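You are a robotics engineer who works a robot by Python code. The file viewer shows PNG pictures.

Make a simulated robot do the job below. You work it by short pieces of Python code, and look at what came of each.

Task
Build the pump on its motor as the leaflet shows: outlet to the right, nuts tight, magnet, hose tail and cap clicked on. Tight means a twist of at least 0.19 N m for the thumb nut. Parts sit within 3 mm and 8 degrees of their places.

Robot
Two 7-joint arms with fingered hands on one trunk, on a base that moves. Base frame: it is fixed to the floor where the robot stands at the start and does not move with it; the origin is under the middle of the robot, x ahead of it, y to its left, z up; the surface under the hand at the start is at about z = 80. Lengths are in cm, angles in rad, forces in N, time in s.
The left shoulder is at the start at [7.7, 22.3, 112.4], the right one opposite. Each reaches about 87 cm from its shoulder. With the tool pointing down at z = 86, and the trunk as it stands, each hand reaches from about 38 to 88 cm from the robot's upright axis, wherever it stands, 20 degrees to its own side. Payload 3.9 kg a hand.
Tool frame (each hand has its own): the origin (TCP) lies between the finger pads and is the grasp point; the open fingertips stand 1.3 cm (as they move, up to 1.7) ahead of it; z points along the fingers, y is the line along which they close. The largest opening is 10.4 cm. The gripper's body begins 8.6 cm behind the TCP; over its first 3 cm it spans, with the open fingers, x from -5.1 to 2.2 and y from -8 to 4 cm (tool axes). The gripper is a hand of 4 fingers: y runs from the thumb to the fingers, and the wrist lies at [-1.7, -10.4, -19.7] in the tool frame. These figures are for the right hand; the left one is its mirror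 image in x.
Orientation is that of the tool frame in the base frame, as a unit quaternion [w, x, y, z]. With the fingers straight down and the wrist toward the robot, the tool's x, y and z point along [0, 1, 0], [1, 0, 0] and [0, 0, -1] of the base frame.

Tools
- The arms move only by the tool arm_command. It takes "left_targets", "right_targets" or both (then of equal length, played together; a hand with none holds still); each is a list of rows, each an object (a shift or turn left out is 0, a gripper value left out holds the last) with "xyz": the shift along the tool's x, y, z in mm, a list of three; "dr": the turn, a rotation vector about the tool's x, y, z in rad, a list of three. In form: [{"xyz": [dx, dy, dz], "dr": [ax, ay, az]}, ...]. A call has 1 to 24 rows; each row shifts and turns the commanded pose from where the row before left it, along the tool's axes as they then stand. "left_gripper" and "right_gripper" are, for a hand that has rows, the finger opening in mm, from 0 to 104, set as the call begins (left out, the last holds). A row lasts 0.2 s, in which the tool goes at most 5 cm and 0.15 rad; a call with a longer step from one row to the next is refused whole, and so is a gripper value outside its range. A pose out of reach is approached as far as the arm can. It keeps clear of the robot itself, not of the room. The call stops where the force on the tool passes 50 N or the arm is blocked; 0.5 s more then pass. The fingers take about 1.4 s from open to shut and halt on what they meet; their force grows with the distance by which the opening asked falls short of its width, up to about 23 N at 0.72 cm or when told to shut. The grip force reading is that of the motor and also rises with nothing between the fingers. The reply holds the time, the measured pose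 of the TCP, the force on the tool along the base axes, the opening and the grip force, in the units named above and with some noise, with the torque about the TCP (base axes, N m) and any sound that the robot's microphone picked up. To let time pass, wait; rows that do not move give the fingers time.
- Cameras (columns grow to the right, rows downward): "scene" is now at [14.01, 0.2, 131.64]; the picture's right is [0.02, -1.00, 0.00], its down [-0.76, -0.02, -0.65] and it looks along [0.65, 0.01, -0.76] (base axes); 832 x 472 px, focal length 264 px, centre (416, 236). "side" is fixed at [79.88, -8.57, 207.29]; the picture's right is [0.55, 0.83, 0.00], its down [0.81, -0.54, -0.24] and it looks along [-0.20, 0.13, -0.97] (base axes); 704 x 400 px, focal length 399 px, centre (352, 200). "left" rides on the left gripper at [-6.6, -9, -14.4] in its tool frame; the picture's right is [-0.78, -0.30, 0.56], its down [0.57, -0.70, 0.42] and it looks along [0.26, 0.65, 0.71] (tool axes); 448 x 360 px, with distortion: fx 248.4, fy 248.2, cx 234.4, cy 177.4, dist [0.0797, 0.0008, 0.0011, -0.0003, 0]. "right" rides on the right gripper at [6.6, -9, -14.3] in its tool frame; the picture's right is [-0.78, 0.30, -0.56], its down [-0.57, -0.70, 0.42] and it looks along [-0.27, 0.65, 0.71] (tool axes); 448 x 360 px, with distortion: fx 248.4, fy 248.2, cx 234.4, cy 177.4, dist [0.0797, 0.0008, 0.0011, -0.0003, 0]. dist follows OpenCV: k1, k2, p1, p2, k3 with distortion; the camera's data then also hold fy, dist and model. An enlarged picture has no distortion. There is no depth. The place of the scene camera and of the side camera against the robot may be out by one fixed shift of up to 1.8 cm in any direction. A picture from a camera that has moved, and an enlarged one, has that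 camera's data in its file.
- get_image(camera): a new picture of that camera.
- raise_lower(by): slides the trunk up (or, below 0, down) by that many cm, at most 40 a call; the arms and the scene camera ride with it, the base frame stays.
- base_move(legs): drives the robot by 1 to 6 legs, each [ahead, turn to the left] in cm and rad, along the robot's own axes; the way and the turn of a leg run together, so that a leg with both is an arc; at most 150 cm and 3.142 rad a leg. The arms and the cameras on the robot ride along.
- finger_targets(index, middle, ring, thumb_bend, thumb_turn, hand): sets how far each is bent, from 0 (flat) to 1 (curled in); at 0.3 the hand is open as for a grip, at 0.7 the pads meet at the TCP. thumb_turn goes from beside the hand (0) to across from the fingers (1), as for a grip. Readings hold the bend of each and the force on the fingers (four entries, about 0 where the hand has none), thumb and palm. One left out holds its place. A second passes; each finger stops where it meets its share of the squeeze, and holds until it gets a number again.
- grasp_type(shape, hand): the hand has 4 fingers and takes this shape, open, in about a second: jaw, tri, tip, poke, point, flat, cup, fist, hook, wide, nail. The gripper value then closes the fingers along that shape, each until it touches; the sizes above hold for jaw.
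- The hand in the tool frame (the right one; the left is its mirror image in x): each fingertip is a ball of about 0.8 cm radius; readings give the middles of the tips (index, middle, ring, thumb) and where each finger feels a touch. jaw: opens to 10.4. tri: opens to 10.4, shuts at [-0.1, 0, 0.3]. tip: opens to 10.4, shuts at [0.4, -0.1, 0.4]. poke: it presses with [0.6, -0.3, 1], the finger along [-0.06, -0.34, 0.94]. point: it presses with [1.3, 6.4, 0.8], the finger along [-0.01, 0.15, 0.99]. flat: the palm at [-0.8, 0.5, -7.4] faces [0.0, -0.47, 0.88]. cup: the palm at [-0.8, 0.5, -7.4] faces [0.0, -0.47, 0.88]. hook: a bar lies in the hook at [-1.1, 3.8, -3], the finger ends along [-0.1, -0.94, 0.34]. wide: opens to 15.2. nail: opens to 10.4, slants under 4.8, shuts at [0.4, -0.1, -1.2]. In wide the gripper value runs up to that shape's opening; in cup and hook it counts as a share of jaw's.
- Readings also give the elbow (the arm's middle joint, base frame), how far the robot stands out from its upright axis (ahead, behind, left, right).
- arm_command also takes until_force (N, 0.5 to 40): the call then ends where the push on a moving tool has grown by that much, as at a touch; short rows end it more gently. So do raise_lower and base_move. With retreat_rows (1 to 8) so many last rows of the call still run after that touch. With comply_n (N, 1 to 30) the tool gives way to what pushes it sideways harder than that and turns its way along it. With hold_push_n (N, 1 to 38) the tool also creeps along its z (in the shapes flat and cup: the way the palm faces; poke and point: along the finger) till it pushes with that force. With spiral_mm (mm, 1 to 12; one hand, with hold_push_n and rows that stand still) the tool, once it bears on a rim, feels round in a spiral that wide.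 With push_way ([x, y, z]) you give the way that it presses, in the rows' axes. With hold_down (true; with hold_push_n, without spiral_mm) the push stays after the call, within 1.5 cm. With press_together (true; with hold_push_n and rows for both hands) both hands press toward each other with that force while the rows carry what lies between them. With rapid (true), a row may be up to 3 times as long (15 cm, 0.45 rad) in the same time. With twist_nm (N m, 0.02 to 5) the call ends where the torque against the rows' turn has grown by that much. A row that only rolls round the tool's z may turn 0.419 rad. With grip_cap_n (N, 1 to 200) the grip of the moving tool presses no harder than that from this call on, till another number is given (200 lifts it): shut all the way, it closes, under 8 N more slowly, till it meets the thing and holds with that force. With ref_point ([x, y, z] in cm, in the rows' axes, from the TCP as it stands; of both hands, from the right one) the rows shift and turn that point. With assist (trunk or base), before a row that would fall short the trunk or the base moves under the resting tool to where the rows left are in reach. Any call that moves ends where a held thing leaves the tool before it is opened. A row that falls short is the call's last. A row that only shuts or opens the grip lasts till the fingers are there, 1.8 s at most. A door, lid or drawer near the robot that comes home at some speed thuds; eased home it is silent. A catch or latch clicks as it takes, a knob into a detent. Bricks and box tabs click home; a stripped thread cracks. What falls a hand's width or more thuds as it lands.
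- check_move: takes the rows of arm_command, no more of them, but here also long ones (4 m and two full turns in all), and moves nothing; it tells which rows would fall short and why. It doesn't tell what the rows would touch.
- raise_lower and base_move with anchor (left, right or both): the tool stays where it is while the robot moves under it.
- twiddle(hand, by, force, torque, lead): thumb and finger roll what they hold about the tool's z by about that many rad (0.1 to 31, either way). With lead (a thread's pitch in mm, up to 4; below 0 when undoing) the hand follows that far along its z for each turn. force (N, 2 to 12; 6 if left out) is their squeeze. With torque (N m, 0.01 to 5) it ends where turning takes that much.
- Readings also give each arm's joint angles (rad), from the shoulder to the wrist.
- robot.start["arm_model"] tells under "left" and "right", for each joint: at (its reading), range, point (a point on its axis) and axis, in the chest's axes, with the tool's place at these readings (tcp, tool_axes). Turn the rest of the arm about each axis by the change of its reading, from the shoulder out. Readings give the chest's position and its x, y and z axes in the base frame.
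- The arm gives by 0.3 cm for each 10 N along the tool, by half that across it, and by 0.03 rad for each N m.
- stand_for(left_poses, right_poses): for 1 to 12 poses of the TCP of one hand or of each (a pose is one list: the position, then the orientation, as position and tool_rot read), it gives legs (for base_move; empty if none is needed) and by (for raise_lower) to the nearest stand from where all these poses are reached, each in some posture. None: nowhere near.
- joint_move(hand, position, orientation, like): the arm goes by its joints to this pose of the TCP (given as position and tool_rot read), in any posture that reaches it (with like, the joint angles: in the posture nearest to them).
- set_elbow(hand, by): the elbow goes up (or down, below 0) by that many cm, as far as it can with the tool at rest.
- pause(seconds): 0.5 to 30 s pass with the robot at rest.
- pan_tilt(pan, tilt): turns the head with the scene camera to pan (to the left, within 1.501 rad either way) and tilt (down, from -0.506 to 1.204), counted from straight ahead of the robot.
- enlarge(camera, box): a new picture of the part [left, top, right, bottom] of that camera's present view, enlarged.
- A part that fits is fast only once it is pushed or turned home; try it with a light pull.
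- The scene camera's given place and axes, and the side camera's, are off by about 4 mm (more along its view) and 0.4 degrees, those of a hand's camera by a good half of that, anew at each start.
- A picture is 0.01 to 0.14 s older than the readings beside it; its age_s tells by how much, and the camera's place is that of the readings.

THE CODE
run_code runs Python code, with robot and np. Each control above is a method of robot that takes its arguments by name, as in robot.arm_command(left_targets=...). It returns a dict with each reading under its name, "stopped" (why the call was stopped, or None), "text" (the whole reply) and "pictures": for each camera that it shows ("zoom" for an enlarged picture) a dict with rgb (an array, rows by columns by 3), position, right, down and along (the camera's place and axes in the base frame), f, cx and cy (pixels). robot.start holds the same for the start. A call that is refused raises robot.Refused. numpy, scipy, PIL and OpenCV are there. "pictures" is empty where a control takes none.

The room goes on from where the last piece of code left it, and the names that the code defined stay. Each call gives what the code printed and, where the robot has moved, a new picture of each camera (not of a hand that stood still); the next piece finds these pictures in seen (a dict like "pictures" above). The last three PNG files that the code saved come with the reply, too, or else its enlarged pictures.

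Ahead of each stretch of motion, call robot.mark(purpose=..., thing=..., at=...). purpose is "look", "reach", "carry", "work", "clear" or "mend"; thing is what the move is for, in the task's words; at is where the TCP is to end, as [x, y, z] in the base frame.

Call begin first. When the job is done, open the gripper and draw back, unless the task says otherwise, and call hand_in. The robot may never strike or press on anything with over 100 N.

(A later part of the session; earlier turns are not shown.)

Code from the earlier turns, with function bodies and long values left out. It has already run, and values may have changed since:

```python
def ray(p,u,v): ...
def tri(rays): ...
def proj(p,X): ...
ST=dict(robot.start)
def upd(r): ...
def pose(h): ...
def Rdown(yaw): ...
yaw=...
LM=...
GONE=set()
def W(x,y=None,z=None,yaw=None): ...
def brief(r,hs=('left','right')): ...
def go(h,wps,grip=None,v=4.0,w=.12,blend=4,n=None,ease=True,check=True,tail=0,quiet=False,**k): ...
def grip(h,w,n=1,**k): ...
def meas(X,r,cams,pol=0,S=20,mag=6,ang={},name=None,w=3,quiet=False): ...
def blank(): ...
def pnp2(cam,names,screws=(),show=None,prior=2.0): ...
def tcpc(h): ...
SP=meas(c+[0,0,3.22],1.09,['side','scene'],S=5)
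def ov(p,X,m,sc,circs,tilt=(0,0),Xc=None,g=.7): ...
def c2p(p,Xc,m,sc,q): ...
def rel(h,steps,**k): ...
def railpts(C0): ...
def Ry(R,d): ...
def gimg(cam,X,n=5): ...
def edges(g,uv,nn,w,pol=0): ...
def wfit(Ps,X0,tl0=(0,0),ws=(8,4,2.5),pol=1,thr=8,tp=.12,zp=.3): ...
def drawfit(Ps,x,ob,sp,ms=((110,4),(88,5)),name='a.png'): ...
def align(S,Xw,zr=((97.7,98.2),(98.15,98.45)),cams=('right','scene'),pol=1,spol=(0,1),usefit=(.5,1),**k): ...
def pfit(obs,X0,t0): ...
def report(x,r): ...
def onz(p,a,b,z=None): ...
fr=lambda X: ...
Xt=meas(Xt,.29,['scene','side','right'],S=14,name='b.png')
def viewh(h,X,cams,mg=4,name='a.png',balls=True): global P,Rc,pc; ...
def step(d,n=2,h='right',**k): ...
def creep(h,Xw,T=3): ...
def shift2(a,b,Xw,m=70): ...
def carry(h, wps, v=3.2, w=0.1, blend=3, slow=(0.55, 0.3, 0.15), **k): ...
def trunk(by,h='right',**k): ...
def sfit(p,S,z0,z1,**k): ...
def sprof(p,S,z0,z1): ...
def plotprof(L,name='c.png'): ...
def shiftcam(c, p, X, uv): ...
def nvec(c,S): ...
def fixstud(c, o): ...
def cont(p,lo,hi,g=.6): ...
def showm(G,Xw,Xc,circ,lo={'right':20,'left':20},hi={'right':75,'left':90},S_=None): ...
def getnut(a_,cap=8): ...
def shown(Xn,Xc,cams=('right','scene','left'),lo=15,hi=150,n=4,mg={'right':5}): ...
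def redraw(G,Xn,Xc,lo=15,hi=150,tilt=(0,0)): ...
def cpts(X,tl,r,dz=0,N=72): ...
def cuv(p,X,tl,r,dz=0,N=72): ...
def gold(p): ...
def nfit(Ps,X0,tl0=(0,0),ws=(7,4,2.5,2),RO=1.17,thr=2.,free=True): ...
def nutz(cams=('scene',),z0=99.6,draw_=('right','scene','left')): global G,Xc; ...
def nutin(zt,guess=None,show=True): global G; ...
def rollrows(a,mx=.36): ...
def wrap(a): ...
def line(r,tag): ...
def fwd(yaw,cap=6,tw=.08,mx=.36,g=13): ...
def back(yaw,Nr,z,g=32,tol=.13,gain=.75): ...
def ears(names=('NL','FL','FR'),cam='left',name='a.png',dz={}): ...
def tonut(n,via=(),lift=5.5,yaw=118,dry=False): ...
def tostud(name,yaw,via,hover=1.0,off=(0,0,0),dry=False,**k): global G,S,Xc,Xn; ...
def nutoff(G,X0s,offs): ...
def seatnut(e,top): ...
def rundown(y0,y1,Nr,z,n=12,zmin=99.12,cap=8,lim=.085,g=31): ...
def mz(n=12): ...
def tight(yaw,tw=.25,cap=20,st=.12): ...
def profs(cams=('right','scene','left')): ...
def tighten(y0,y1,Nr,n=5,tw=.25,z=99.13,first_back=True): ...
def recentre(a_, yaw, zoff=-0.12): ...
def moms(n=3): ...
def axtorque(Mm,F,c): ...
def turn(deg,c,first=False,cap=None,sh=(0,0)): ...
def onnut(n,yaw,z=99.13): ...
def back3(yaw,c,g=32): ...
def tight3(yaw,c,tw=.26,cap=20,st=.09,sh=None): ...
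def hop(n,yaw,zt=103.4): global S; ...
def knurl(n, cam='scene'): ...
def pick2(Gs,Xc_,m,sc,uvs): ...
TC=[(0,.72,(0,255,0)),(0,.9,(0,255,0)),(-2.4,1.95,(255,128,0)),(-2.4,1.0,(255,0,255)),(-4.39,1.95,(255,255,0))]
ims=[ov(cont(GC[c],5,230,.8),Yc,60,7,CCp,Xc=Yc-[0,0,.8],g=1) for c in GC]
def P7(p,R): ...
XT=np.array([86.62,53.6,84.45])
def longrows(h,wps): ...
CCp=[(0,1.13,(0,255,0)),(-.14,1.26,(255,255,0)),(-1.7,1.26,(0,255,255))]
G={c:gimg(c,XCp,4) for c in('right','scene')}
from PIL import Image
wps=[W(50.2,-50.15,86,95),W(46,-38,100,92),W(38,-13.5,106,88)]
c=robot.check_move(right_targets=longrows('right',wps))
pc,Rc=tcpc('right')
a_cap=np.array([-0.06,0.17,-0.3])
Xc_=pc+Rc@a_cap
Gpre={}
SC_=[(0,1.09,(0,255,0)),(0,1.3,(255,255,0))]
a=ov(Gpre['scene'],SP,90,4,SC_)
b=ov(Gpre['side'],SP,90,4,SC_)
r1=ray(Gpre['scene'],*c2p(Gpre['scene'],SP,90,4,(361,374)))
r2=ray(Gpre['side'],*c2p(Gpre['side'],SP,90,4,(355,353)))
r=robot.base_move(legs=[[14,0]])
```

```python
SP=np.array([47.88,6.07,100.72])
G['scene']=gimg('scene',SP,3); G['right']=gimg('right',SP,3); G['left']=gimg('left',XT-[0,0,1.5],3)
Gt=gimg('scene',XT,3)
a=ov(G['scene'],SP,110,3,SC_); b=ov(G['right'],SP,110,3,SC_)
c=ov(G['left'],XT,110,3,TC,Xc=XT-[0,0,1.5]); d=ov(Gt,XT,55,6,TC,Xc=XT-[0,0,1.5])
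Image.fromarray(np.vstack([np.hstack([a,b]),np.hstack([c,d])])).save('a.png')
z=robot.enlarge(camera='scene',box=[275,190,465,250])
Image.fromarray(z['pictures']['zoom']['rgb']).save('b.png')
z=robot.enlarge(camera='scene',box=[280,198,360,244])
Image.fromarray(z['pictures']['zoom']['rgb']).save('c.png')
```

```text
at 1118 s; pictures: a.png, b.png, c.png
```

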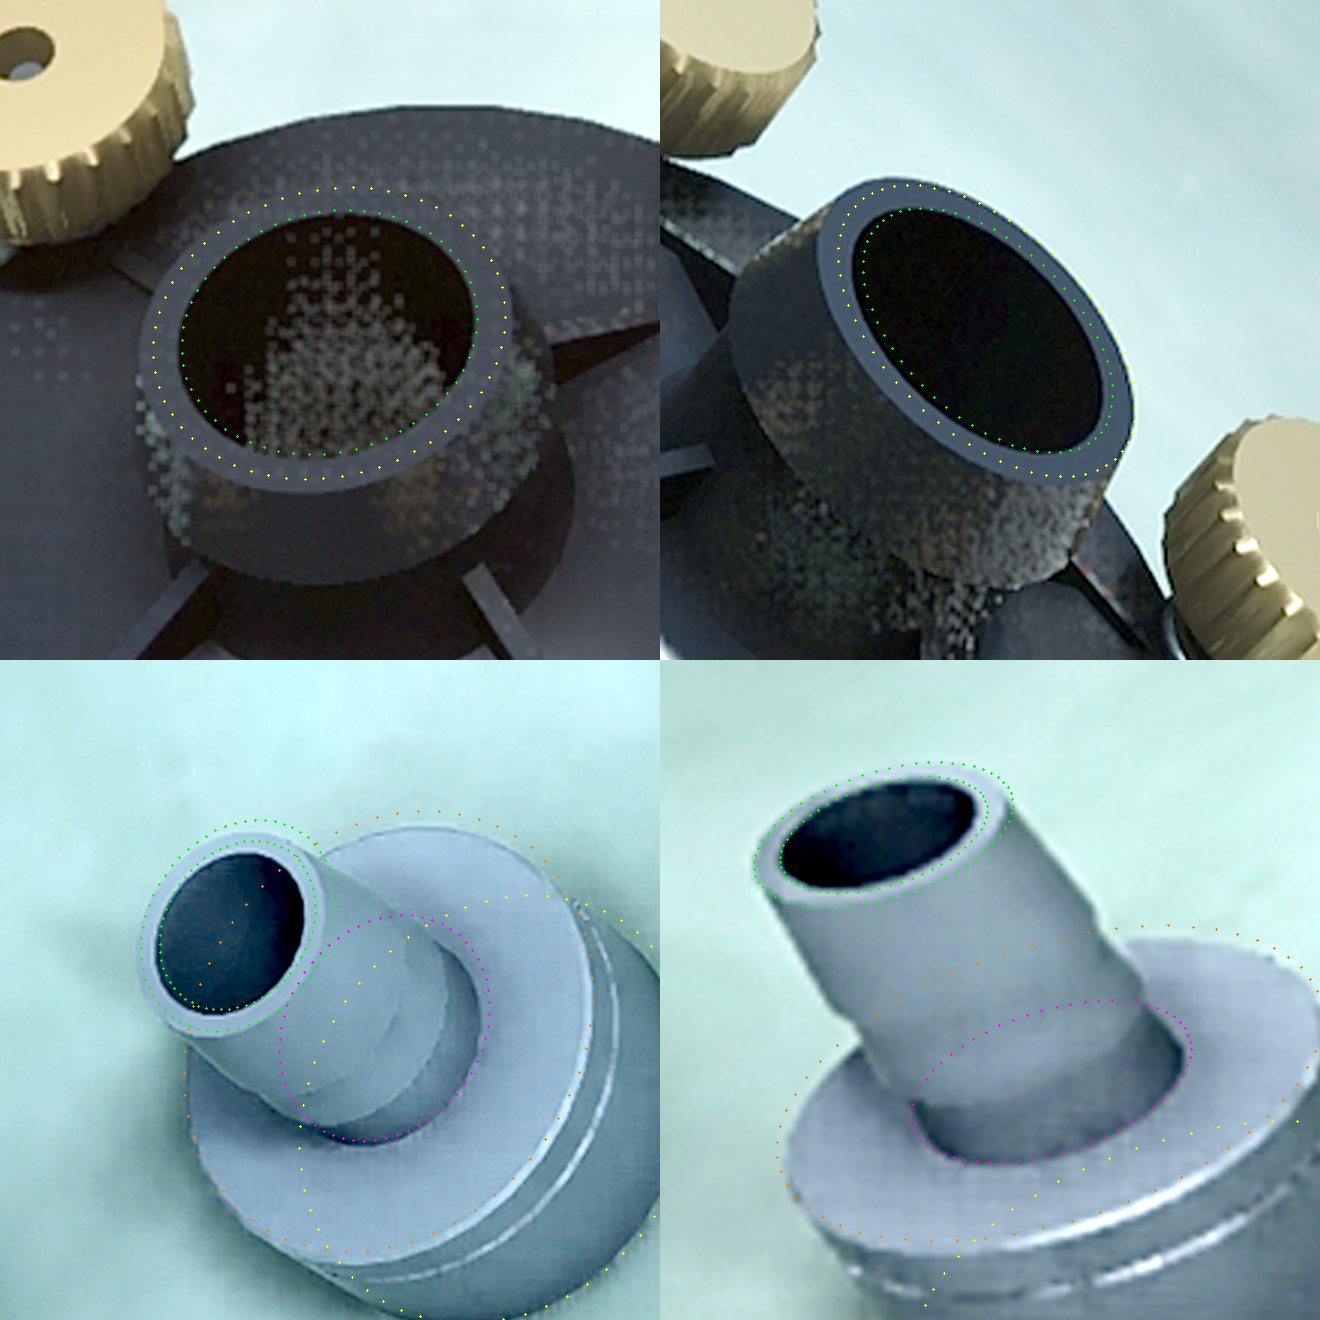

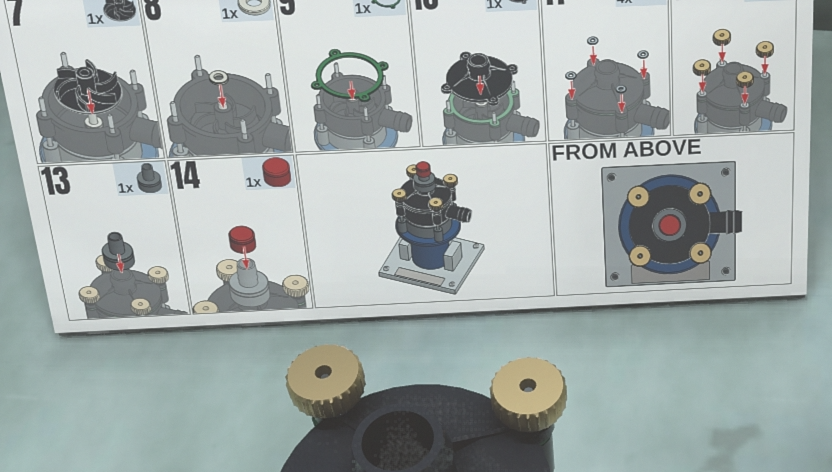

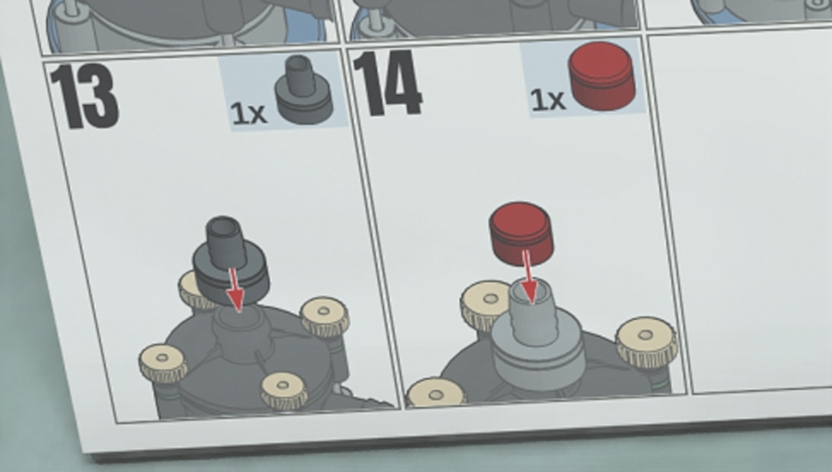

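```python
PCL=np.array([0.1,0.12,0])
Rl=Rdown(5)
tg=XT+np.array([0.05,0.15,0])-Rl@PCL
print(tg)
wps=[W(83.5,52.8,92.5,5),W(tg[0],tg[1],86.6,5)]
c=robot.check_move(left_targets=longrows('left',wps+[W(tg[0],tg[1],83.3,5)])); print(c['text'][:200])
assert 'every row' in c['text']
robot.mark(purpose='reach',thing='hose tail',at=[float(tg[0]),float(tg[1]),83.6])
r=go('left',wps,grip=36,v=3.0,grip_cap_n=10)
brief(r,['left'])
G['left']=gimg('left',XT-[0,0,1.0],3)
c=ov(G['left'],XT,200,2.4,TC,Xc=XT-[0,0,1.0])
Image.fromarray(c).save('a.png')
print(tcpc('left'))
```

```text
[86.559 53.64  84.45 ]
every row is in reach
left fingertips at the last pose, as now bent (base frame): [[92.6, 52.9, 82.9], [92.5, 55.2, 82.8], [85.7, 56.5, 88.6], [80.5, 53.0, 83.2]]
t 1120.4 stopped None ["left joints allow a turn about the tool's z of: [0.175, -1.222]"] chest [13.8, 0.02, 110.93]
left [86.56 53.46 86.53] yaw 5.27 z-ax [-0.001 -0.004] F [0.5, -0.1, 0.2] M [-0.02, 0.0, -0.03] w 3.51 gf 0.1 [0.0, 0.0, 0.0, 0.1, 0.0, 0.0]
   tips [[-0.97, 2.58, 0.36], [1.1, 2.54, 0.4], [2.98, -0.73, -5.35], [0.06, -2.71, 0.25]] bend [0.56, 0.57, 0.95, 0.57, 1.0] q [0.94, 0.97, -0.57, 0.8, 1.16, -0.99, -0.03] []
t 1120.4 stopped None ["left joints allow a turn about the tool's z of: [0.175, -1.222]"] chest [13.8, 0.02, 110.93]
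left [86.56 53.46 86.53] yaw 5.27 z-ax [-0.001 -0.004] F [0.5, -0.1, 0.2] M [-0.02, 0.0, -0.03] w 3.51 gf 0.1 [0.0, 0.0, 0.0, 0.1, 0.0, 0.0]
   tips [[-0.97, 2.58, 0.36], [1.1, 2.54, 0.4], [2.98, -0.73, -5.35], [0.06, -2.71, 0.25]] bend [0.56, 0.57, 0.95, 0.57, 1.0] q [0.94, 0.97, -0.57, 0.8, 1.16, -0.99, -0.03] []
(array([86.522, 53.299, 86.584]), array([[-0.089,  0.996, -0.001],
       [ 0.996,  0.089, -0.   ],
       [-0.   , -0.001, -1.   ]]))
at 1120 s; pictures: scene, left, side, a.png
```

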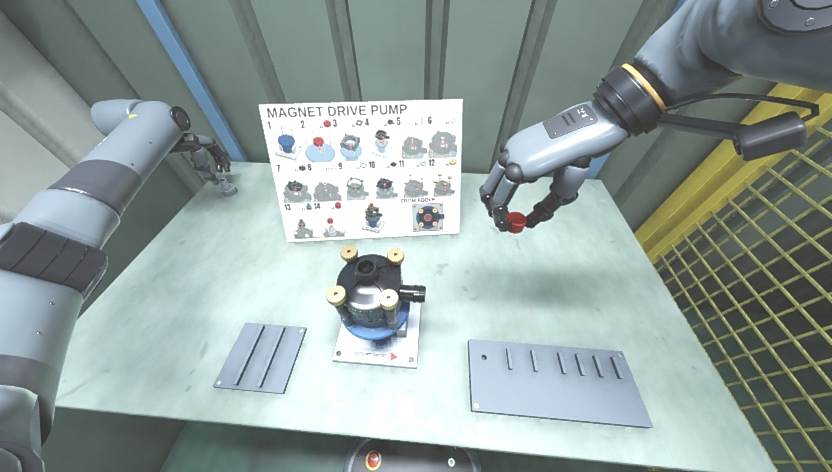

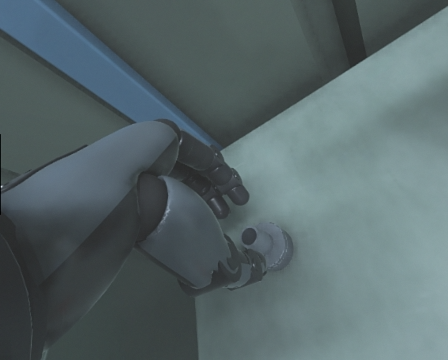

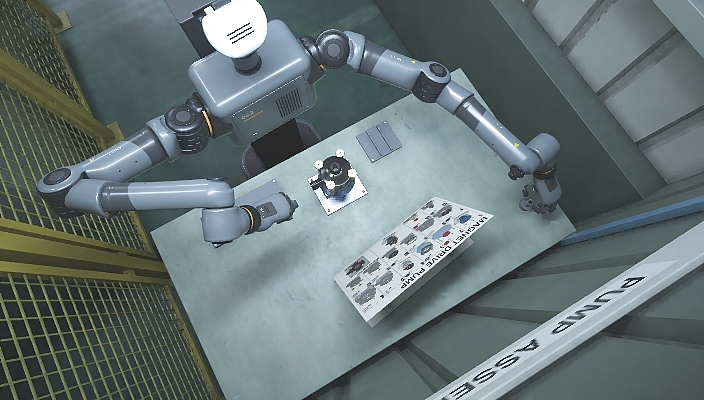

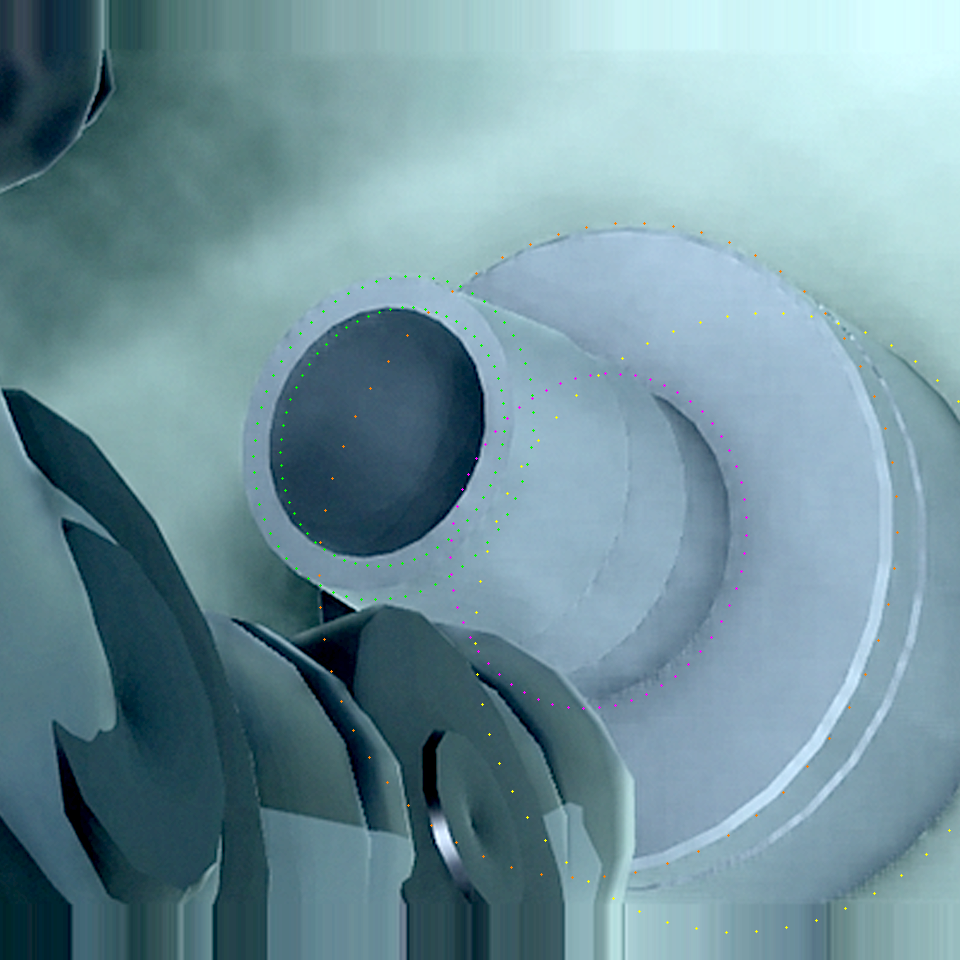

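```python
Xc_=XT-[0,0,1.0]
Y=onz(G['left'],c2p(G['left'],Xc_,200,2.4,(377,431)),84.45)
pc,Rc=tcpc('left')
a_=Rc.T@(Y-pc)
print(Y,pc,a_,pose('left'),ST['clock'])
blank()
```

```text
[86.681 53.674 84.45 ] [86.522 53.299 86.584] [0.36  0.194 2.134] (array([86.56, 53.46, 86.53]), array([[-0.092,  0.996, -0.001],
       [ 0.996,  0.092, -0.004],
       [-0.004, -0.002, -1.   ]])) 1120.4
at 1120 s; pictures: z.png
```

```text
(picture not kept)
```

```python
d=Rc@np.array([0.19,0.05,0])
robot.mark(purpose='reach',thing='hose tail',at=[86.6,53.65,83.5])
r=rel('left',[(d[0],d[1],-1.3),(0,0,-1.1),(0,0,-0.6)],until_force=5)
brief(r,['left'])
r=grip('left',6,1,grip_cap_n=10)
brief(r,['left'])
G['left']=gimg('left',XT-[0,0,1.0],3)
c=ov(G['left'],XT,200,2.4,TC,Xc=XT-[0,0,1.0])
Image.fromarray(c).save('a.png')
print(tcpc('left'))
```

```text
t 1122.0 stopped None ["left joints allow a turn about the tool's z of: [0.175, -1.047]"] chest [13.8, 0.01, 110.93]
left [86.75 53.73 83.57] yaw 5.27 z-ax [ 0.    -0.003] F [0.3, -0.4, 0.0] M [0.03, 0.03, -0.02] w 3.52 gf 0.0 [0.0, 0.0, 0.0, 0.0, 0.0, 0.0]
   tips [[-0.97, 2.58, 0.36], [1.1, 2.54, 0.4], [2.98, -0.73, -5.35], [0.06, -2.71, 0.25]] bend [0.56, 0.57, 0.95, 0.57, 1.0] q [0.95, 0.92, -0.58, 0.71, 1.16, -0.93, -0.08] []
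t 1122.0 stopped None ["left joints allow a turn about the tool's z of: [0.175, -1.047]"] chest [13.8, 0.01, 110.93]
left [86.75 53.73 83.57] yaw 5.27 z-ax [ 0.    -0.003] F [0.3, -0.4, 0.0] M [0.03, 0.03, -0.02] w 3.52 gf 0.0 [0.0, 0.0, 0.0, 0.0, 0.0, 0.0]
   tips [[-0.97, 2.58, 0.36], [1.1, 2.54, 0.4], [2.98, -0.73, -5.35], [0.06, -2.71, 0.25]] bend [0.56, 0.57, 0.95, 0.57, 1.0] q [0.95, 0.92, -0.58, 0.71, 1.16, -0.93, -0.08] []
t 1123.1 stopped None ["left joints allow a turn about the tool's z of: [0.175, -1.047]"] chest [13.79, 0.02, 110.93]
left [86.72 53.75 83.54] yaw 5.27 z-ax [ 0.    -0.003] F [-0.6, -1.0, -0.2] M [-0.01, -0.01, -0.02] w 1.6 gf 6.4 [2.3, 1.2, 0.0, 0.1, 3.5, 0.1]
   tips [[-0.79, 1.48, 0.31], [1.03, 1.43, 0.32], [3.07, -0.71, -5.76], [-0.03, -1.41, 0.25]] bend [0.65, 0.66, 0.98, 0.64, 1.0] q [0.95, 0.92, -0.58, 0.71, 1.16, -0.93, -0.08] [('left_mean force', [-0.12, -0.03, 0.31]), ('left_touch', [[-0.32, 1.2, 0.25], [0.59, 0.89, 0.35], None, [0.03, -0.75, 0.32]])]
t 1123.1 stopped None ["left joints allow a turn about the tool's z of: [0.175, -1.047]"] chest [13.79, 0.02, 110.93]
left [86.72 53.75 83.54] yaw 5.27 z-ax [ 0.    -0.003] F [-0.6, -1.0, -0.2] M [-0.01, -0.01, -0.02] w 1.6 gf 6.4 [2.3, 1.2, 0.0, 0.1, 3.5, 0.1]
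   tips [[-0.79, 1.48, 0.31], [1.03, 1.43, 0.32], [3.07, -0.71, -5.76], [-0.03, -1.41, 0.25]] bend [0.65, 0.66, 0.98, 0.64, 1.0] q [0.95, 0.92, -0.58, 0.71, 1.16, -0.93, -0.08] [('left_mean force', [-0.12, -0.03, 0.31]), ('left_touch', [[-0.32, 1.2, 0.25], [0.59, 0.89, 0.35], None, [0.03, -0.75, 0.32]])]
(array([86.65 , 53.701, 83.424]), array([[-0.09 ,  0.996, -0.001],
       [ 0.996,  0.09 ,  0.001],
       [ 0.001, -0.001, -1.   ]]))
at 1123 s; pictures: scene, left, side, a.png
```

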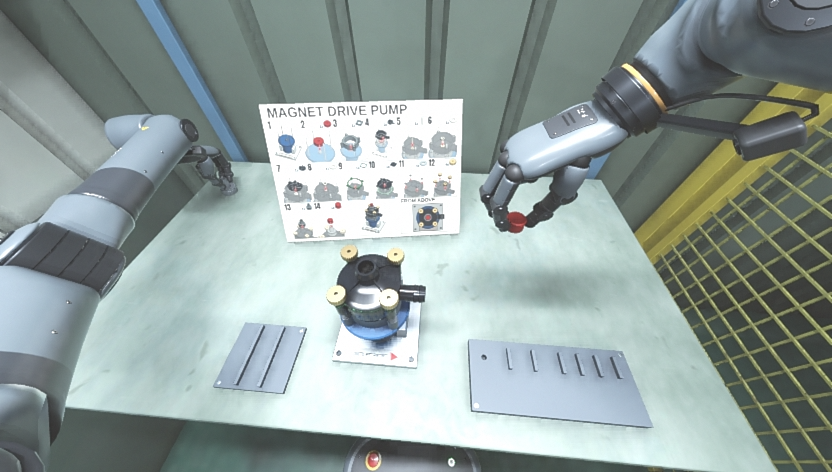

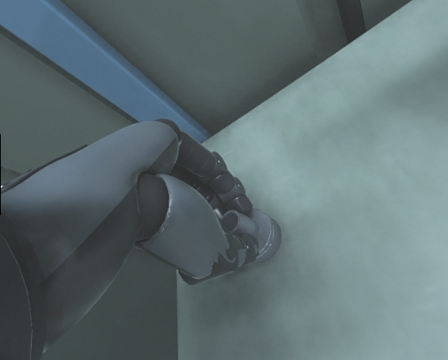

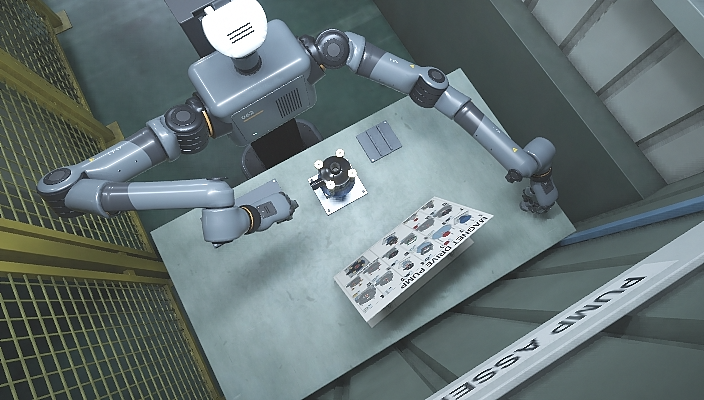

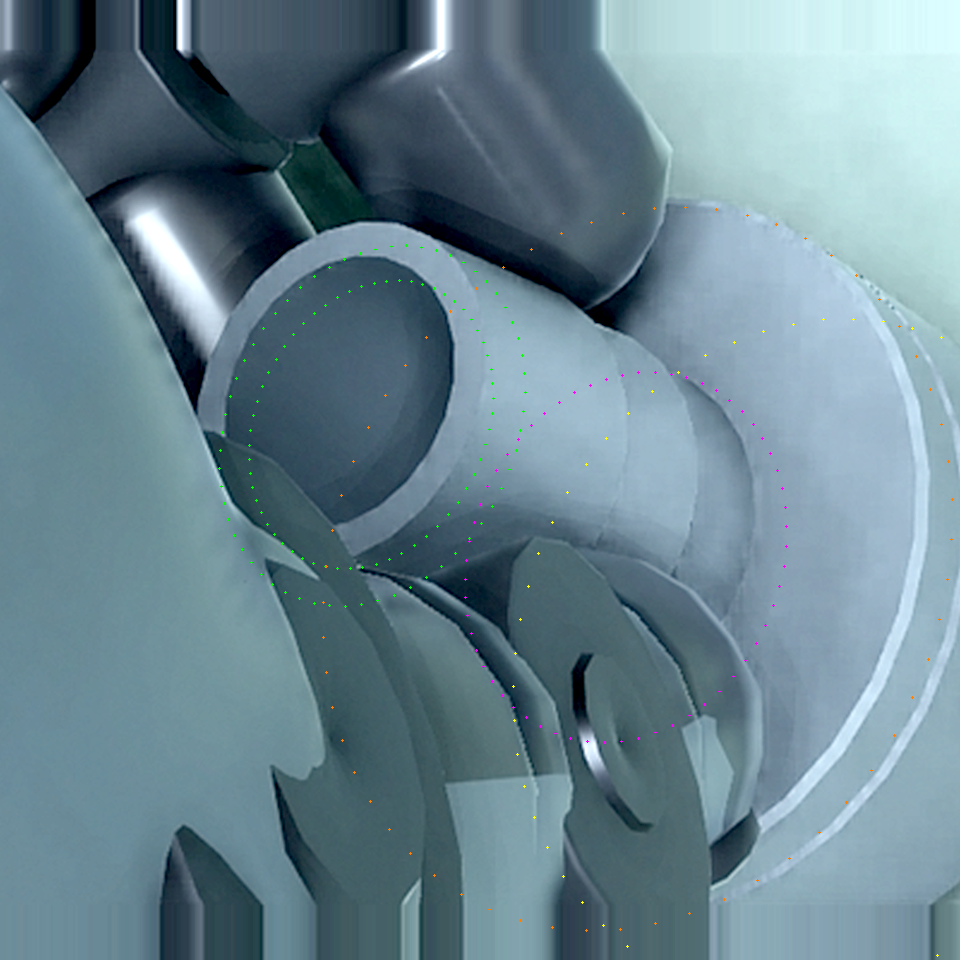

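```python
robot.mark(purpose='reach',thing='hose tail',at=[86.72,53.75,83.54])
r=grip('left',0,2,grip_cap_n=18)
brief(r,['left'])
G['left']=gimg('left',XT-[0,0,1.0],3)
TC=[(0,0.68,(0,255,0)),(0,0.86,(0,255,0)),(-2.43,1.84,(255,128,0)),(-2.5,1.92,(255,0,0)),(-2.43,0.9,(255,0,255)),(-4.39,1.92,(255,255,0))]
Xc_=XT-[0,0,1.0]
c=ov(G['left'],XT+[0.1,0.1,0],200,2.4,TC,Xc=Xc_)
Image.fromarray(c).save('a.png')
print(tcpc('left'))
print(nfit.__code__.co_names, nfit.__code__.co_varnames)
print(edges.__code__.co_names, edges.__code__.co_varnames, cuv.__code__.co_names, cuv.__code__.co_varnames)
u=cuv(G['left'],XT,(0,0),0.68); print(type(u),[np.shape(x) for x in u])
```

```text
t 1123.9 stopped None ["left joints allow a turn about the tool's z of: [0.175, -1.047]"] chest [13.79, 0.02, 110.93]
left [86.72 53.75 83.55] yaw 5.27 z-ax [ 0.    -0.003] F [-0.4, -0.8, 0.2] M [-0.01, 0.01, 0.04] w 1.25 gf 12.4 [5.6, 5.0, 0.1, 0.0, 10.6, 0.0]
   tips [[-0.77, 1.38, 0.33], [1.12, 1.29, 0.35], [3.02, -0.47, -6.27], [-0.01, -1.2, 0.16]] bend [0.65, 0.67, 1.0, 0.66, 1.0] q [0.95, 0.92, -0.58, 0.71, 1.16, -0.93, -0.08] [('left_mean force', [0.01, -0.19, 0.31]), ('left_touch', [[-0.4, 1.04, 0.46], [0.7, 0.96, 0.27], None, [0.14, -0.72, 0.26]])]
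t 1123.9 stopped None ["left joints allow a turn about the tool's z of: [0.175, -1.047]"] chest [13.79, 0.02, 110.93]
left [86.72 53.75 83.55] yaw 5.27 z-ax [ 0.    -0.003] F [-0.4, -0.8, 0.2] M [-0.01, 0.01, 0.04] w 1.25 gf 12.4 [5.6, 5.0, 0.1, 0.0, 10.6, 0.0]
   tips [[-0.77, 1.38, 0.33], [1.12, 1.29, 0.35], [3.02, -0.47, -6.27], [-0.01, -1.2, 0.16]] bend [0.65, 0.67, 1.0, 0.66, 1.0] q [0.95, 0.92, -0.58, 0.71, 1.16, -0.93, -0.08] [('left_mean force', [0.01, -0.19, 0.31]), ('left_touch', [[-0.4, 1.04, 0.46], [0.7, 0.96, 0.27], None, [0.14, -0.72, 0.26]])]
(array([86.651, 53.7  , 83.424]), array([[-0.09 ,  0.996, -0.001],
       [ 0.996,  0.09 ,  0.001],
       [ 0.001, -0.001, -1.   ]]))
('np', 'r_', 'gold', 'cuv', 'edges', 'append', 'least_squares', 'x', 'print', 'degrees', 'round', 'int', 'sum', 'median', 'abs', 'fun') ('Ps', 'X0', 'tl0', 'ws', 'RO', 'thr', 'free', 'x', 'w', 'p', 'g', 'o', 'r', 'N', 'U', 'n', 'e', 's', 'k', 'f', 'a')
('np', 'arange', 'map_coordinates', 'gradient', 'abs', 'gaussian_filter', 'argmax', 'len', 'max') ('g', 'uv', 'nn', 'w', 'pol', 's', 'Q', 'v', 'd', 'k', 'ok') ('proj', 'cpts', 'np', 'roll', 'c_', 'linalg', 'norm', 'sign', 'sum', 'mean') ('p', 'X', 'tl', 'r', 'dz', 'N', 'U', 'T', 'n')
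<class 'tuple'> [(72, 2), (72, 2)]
at 1124 s; pictures: scene, left, side, a.png
```

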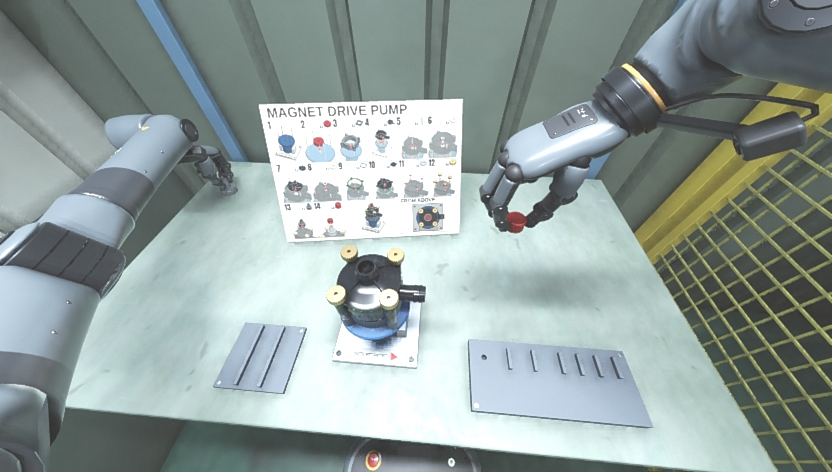

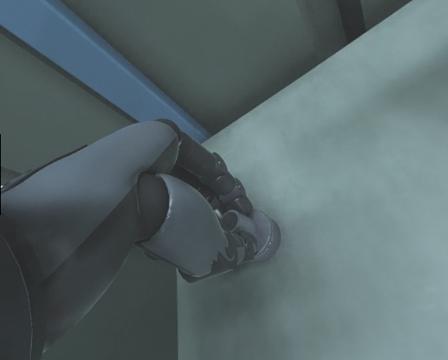

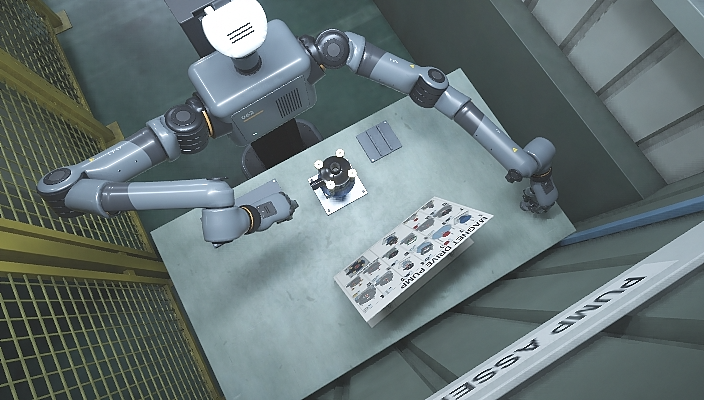

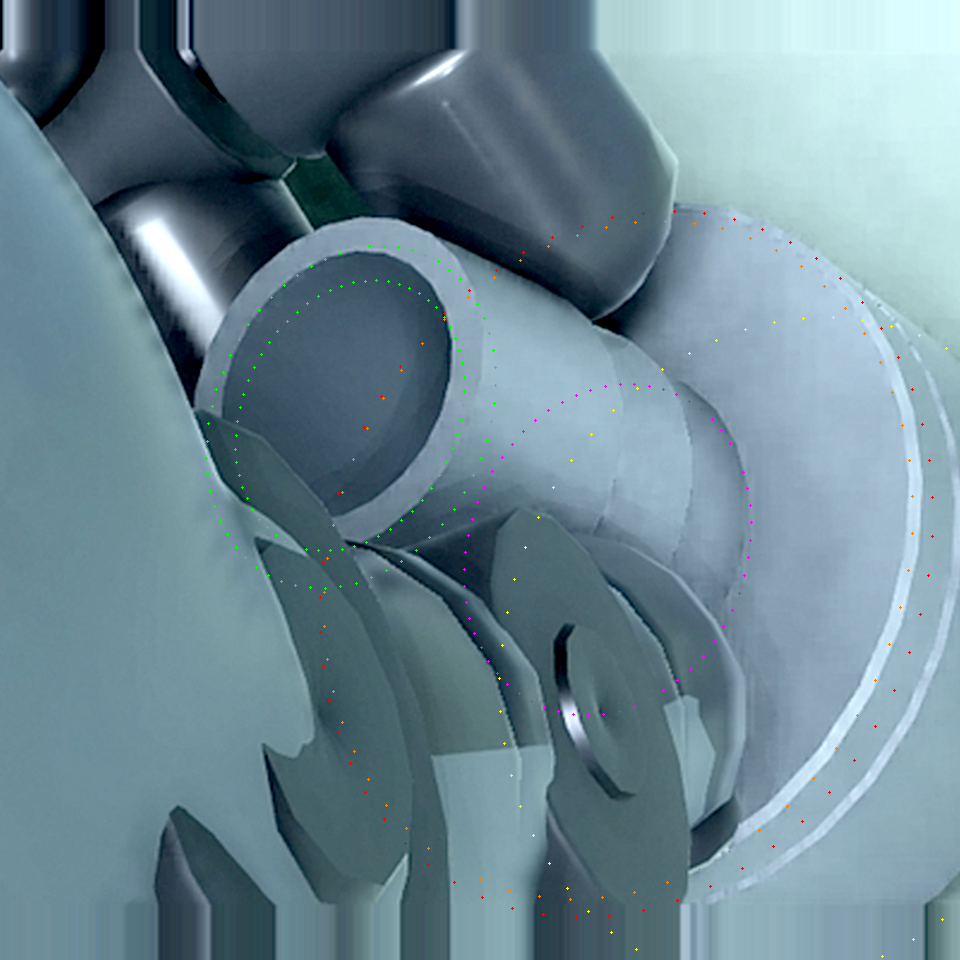

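```python
from scipy.optimize import least_squares
from scipy.ndimage import map_coordinates, gaussian_filter
def edg(g,U,n,w,pol):
    s=np.arange(-w,w+0.01,0.25)
    Q=U[:,None,:]+s[None,:,None]*n[:,None,:]
    v=map_coordinates(g,[Q[...,1],Q[...,0]],order=1,mode='nearest')
    d=np.gradient(v,0.25,axis=1)
    d=np.abs(d) if pol==0 else d*pol
    d=gaussian_filter(d,(0,1.5))
    k=np.argmax(d,1); st=d[np.arange(len(k)),k]
    ok=(k>0)&(k<len(s)-1)&(U[:,0]>3)&(U[:,1]>3)&(U[:,0]<g.shape[1]-3)&(U[:,1]<g.shape[0]-3)
    return U+s[k][:,None]*n, st*ok
def cfit(items,X0,tl0=(0,0),ws=(8,5,3,2),thr=1.5,freetilt=True,fixz=None,extra=None,quiet=False,zw=None):
    # items: (picture, dz, r, pol, (a0,a1) degrees or None)
    x=np.r_[X0,tl0].astype(float)
    for w in ws:
        obs=[]
        for p,dz,r_,pol,ar in items:
            U,n=cuv(p,x[:3],x[3:],r_,dz)
            g=gaussian_filter(p['raw'].astype(float).mean(2) if p['raw'].ndim==3 else p['raw'].astype(float),0.8)
            e,s=edg(g,U,n,w,pol)
            k=s>thr
            if ar is not None:
                an=np.arange(72)*5.0
                k&=((an-ar[0])%360)<=((ar[1]-ar[0])%360)
            obs.append((p,dz,r_,e,n,k))
        def fun(y):
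            f=[]
            for p,dz,r_,e,n,k in obs:
                U,_=cuv(p,y[:3],y[3:],r_,dz); f.append(((U-e)*n).sum(1)[k])
            if not freetilt: f.append((y[3:]-np.array(tl0))*1e4)
            if fixz is not None: f.append([(y[2]-fixz)*(zw or 1e3)])
            return np.concatenate(f)
        x=least_squares(fun,x,loss='cauchy',f_scale=0.6).x
    if not quiet:
        print('X',x[:3].round(3),'tilt',np.degrees(x[3:]).round(1))
        for p,dz,r_,e,n,k in obs:
            U,_=cuv(p,x[:3],x[3:],r_,dz); f=((U-e)*n).sum(1)[k]
            print('  ',p.get('cam'),dz,r_,k.sum(),'med',np.round(np.median(f),2) if k.any() else None,'mad',np.round(np.median(np.abs(f)),2) if k.any() else None)
    return x
p=G['left']
print(p['raw'].shape, cpts(XT,(0,0),1.0)[[0,18]]-XT, cpts(XT,(0.1,0),0.0,1.0)[0]-XT)
X0=onz(p,c2p(p,Xc_,200,2.4,(337,385)),84.45); print(X0)
x=cfit([(p,0,0.68,1,None),(p,0,0.86,-1,None),(p,-2.43,1.84,1,(190,350))],X0,tl0=(0.02,0),fixz=84.45,zw=30)
Image.fromarray(ov(p,x[:3],200,2.4,TC,tilt=x[3:],Xc=Xc_)).save('a.png')
```

```text
(358, 448, 3) [[1. 0. 0.]
 [0. 1. 0.]] [ 0.    -0.1    0.995]
[86.895 53.721 84.45 ]
X [86.744 53.591 84.715] tilt [0.2 1.8]
   left 0 0.68 55 med -0.01 mad 0.24
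   left 0 0.86 40 med 0.24 mad 0.26
   left -2.43 1.84 26 med 0.0 mad 0.21
at 1124 s; pictures: a.png
```

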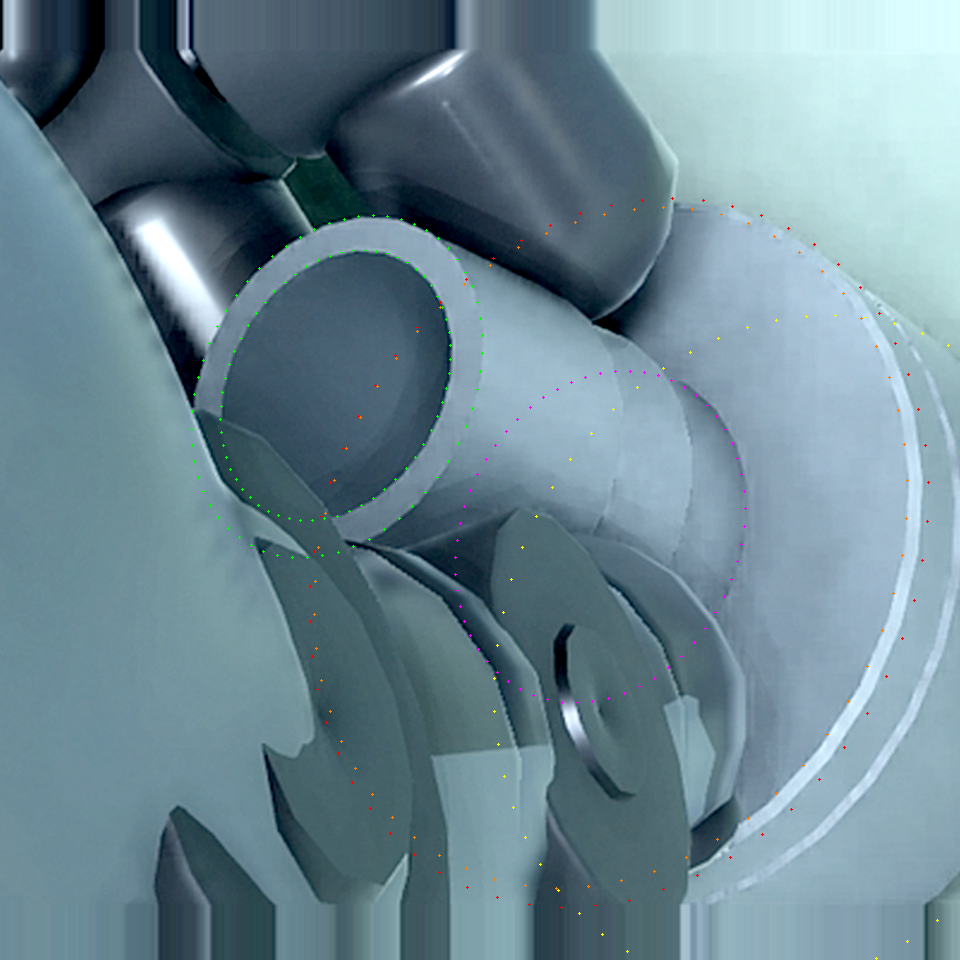

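```python
pc,Rc=tcpc('left')
Xtop=onz(p,proj(p,x[:3]),84.5)
a_tail=Rc.T@(Xtop-pc); print(a_tail)
yaw=-85
Rl=Rdown(yaw)
tg=SP+[0,0,4.4+1.3]-Rl@a_tail
print(tg)
wps=[W(86.6,53.7,88,5),W(76,51,100,-10),W(56,35,107.5,-50),W(48.6,13,107.5,-80),W(tg[0],tg[1],tg[2],yaw)]
c=robot.check_move(left_targets=longrows('left',wps+[W(tg[0],tg[1],tg[2]-3.5,yaw)])); print(c['text'][:300])
assert 'every row' in c['text']
robot.mark(purpose='carry',thing='hose tail',at=[float(v) for v in tg])
r=carry('left',wps,v=3.5,w=0.1)
brief(r)
Xv=SP+[0,0,2.2]
for cam in ['scene','left','right']: G[cam]=gimg(cam,Xv,3)
pc,Rc=tcpc('left'); Xt=pc+Rc@a_tail; print(Xt)
ims=[]
for cam,m,sc in [('scene',200,1.6),('right',200,1.6),('left',200,1.6)]:
    ims.append(ov(G[cam],Xt,m,sc,TC+[],Xc=Xv))
Image.fromarray(np.hstack(ims)).save('a.png')
```

```text
Traceback (most recent call last):
  File "code332", line 2, in <module>
    Xtop=onz(p,proj(p,x[:3]),84.5)
  File "code200", line 2, in onz
    if z is None: a,b,z=a[0],a[1],b
                             ~^^^
IndexError: index 1 is out of bounds for axis 0 with size 1
at 1124 s; pictures: none, as the robot has not moved
```

```python
pc,Rc=tcpc('left')
Xtop=onz(p,np.ravel(proj(p,x[:3])),84.5)
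a_tail=Rc.T@(Xtop-pc); print(a_tail)
yaw=-85
Rl=Rdown(yaw)
tg=SP+[0,0,4.4+1.3]-Rl@a_tail
print(tg)
wps=[W(86.6,53.7,88,5),W(76,51,100,-10),W(56,35,107.5,-50),W(48.6,13,107.5,-80),W(tg[0],tg[1],tg[2],yaw)]
c=robot.check_move(left_targets=longrows('left',wps+[W(tg[0],tg[1],tg[2]-3.5,yaw)])); print(c['text'][:300])
assert 'every row' in c['text']
robot.mark(purpose='carry',thing='hose tail',at=[float(v) for v in tg])
r=carry('left',wps,v=3.5,w=0.1)
brief(r)
Xv=SP+[0,0,2.2]
for cam in ['scene','left','right']: G[cam]=gimg(cam,Xv,3)
pc,Rc=tcpc('left'); Xt=pc+Rc@a_tail; print(Xt)
ims=[]
for cam,m,sc in [('scene',200,1.6),('right',200,1.6),('left',200,1.6)]:
    ims.append(ov(G[cam],Xt,m,sc,TC+[],Xc=Xv))
Image.fromarray(np.hstack(ims)).save('a.png')
```

```text
[-0.01   0.229 -1.076]
[ 47.87    6.299 105.344]
every row is in reach
left fingertips at the last pose, as now bent (base frame): [[47.0, 5.0, 101.4], [48.9, 5.2, 101.5], [50.6, 7.2, 108.1], [47.6, 7.7, 101.6]]
Traceback (most recent call last):
  File "code333", line 12, in <module>
    r=carry('left',wps,v=3.5,w=0.1)
  File "code223", line 10, in carry
    t=robot.check_move(**{h+'_targets':rows})['text']
      ~~~~~~~~~~~~~~~~^^^^^^^^^^^^^^^^^^^^^^^
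Refused: the rows must be a list of 1 to 24 entries
at 1124 s; pictures: scene, side
```

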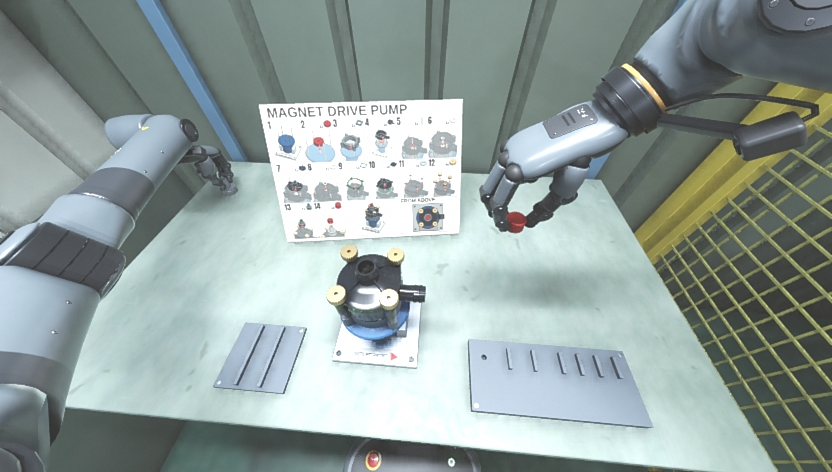

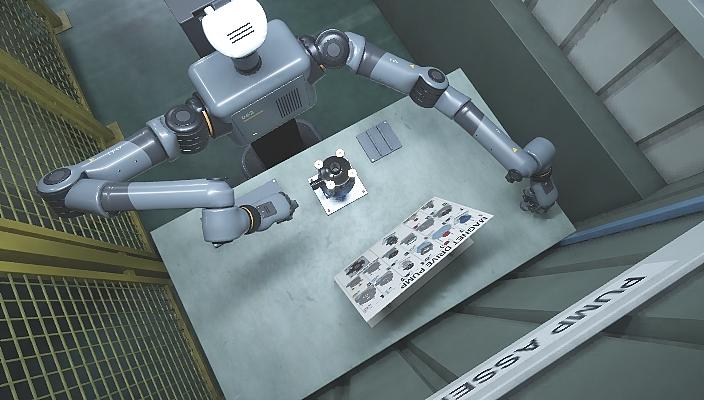

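```python
wps=[W(86.6,53.7,87.5,5),W(75,49,100,-15),W(57,32,107.5,-52),W(49,12.5,107.3,-80),W(tg[0],tg[1],tg[2],yaw)]
robot.mark(purpose='carry',thing='hose tail',at=[float(v) for v in tg])
for v_ in (4.0,4.3,4.6):
    try:
        r=carry('left',wps,v=v_,w=0.13); break
    except robot.Refused as e: print(v_,e)
brief(r)
Xv=SP+[0,0,2.2]
for cam in ['scene','left','right']: G[cam]=gimg(cam,Xv,3)
pc,Rc=tcpc('left'); Xt=pc+Rc@a_tail; print(Xt)
ims=[]
for cam,m,sc in [('scene',200,1.6),('right',200,1.6),('left',200,1.6)]:
    ims.append(ov(G[cam],Xt,m,sc,TC+[],Xc=Xv))
Image.fromarray(np.hstack(ims)).save('a.png')
```

```text
4.0 the rows must be a list of 1 to 24 entries
t 1128.9 stopped stopped in row 16 (left hand): the held thing left the tool; the commanded pose is now the measured one ["left joints allow a turn about the tool's z of: [2.967, -0.175]", 'heard: thud', 'stopped in row 16 (left hand): the held thing left the tool; the commanded pose is now the measured one'] chest [13.78, 0.27, 110.92]
left [ 53.61  23.99 107.18] yaw -63.87 z-ax [-0.001  0.004] F [0.4, 0.3, -0.7] M [-0.05, 0.01, 0.0] w 0.0 gf 0.1 [0.0, 0.1, 0.1, 0.0, 0.0, 0.0]
   tips [[-0.84, 0.87, 0.41], [1.18, 0.73, 0.4], [2.95, -0.71, -5.38], [-0.05, -0.71, 0.32]] bend [0.7, 0.7, 0.95, 0.7, 1.0] q [1.91, 2.09, -1.45, 2.39, 2.36, -1.15, -0.44] []
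t 1128.9 stopped stopped in row 16 (left hand): the held thing left the tool; the commanded pose is now the measured one ["left joints allow a turn about the tool's z of: [2.967, -0.175]", 'heard: thud', 'stopped in row 16 (left hand): the held thing left the tool; the commanded pose is now the measured one'] chest [13.78, 0.27, 110.92]
left [ 53.61  23.99 107.18] yaw -63.87 z-ax [-0.001  0.004] F [0.4, 0.3, -0.7] M [-0.05, 0.01, 0.0] w 0.0 gf 0.1 [0.0, 0.1, 0.1, 0.0, 0.0, 0.0]
   tips [[-0.84, 0.87, 0.41], [1.18, 0.73, 0.4], [2.95, -0.71, -5.38], [-0.05, -0.71, 0.32]] bend [0.7, 0.7, 0.95, 0.7, 1.0] q [1.91, 2.09, -1.45, 2.39, 2.36, -1.15, -0.44] []
right [ 51.88 -13.26 105.99] yaw 87.82 z-ax [ 0.002 -0.   ] F [0.2, -0.2, -0.4] M [-0.05, 0.01, 0.02] w 1.95 gf 9.4 [3.6, 4.1, 0.1, 0.0, 7.2, 0.0]
   tips [[0.79, 1.76, 0.42], [-1.13, 1.6, 0.34], [-3.04, -0.51, -6.33], [-0.04, -1.55, 0.17]] bend [0.63, 0.64, 1.0, 0.62, 1.0] q [1.64, 1.78, -1.12, 2.38, 2.48, -1.1, -0.59] [('right_touch', [[0.5, 1.24, 0.39], [-0.79, 1.15, 0.17], None, [-0.1, -0.96, -0.02]])]
[ 53.626  23.776 108.18 ]
at 1129 s; pictures: scene, left, side, a.png
```

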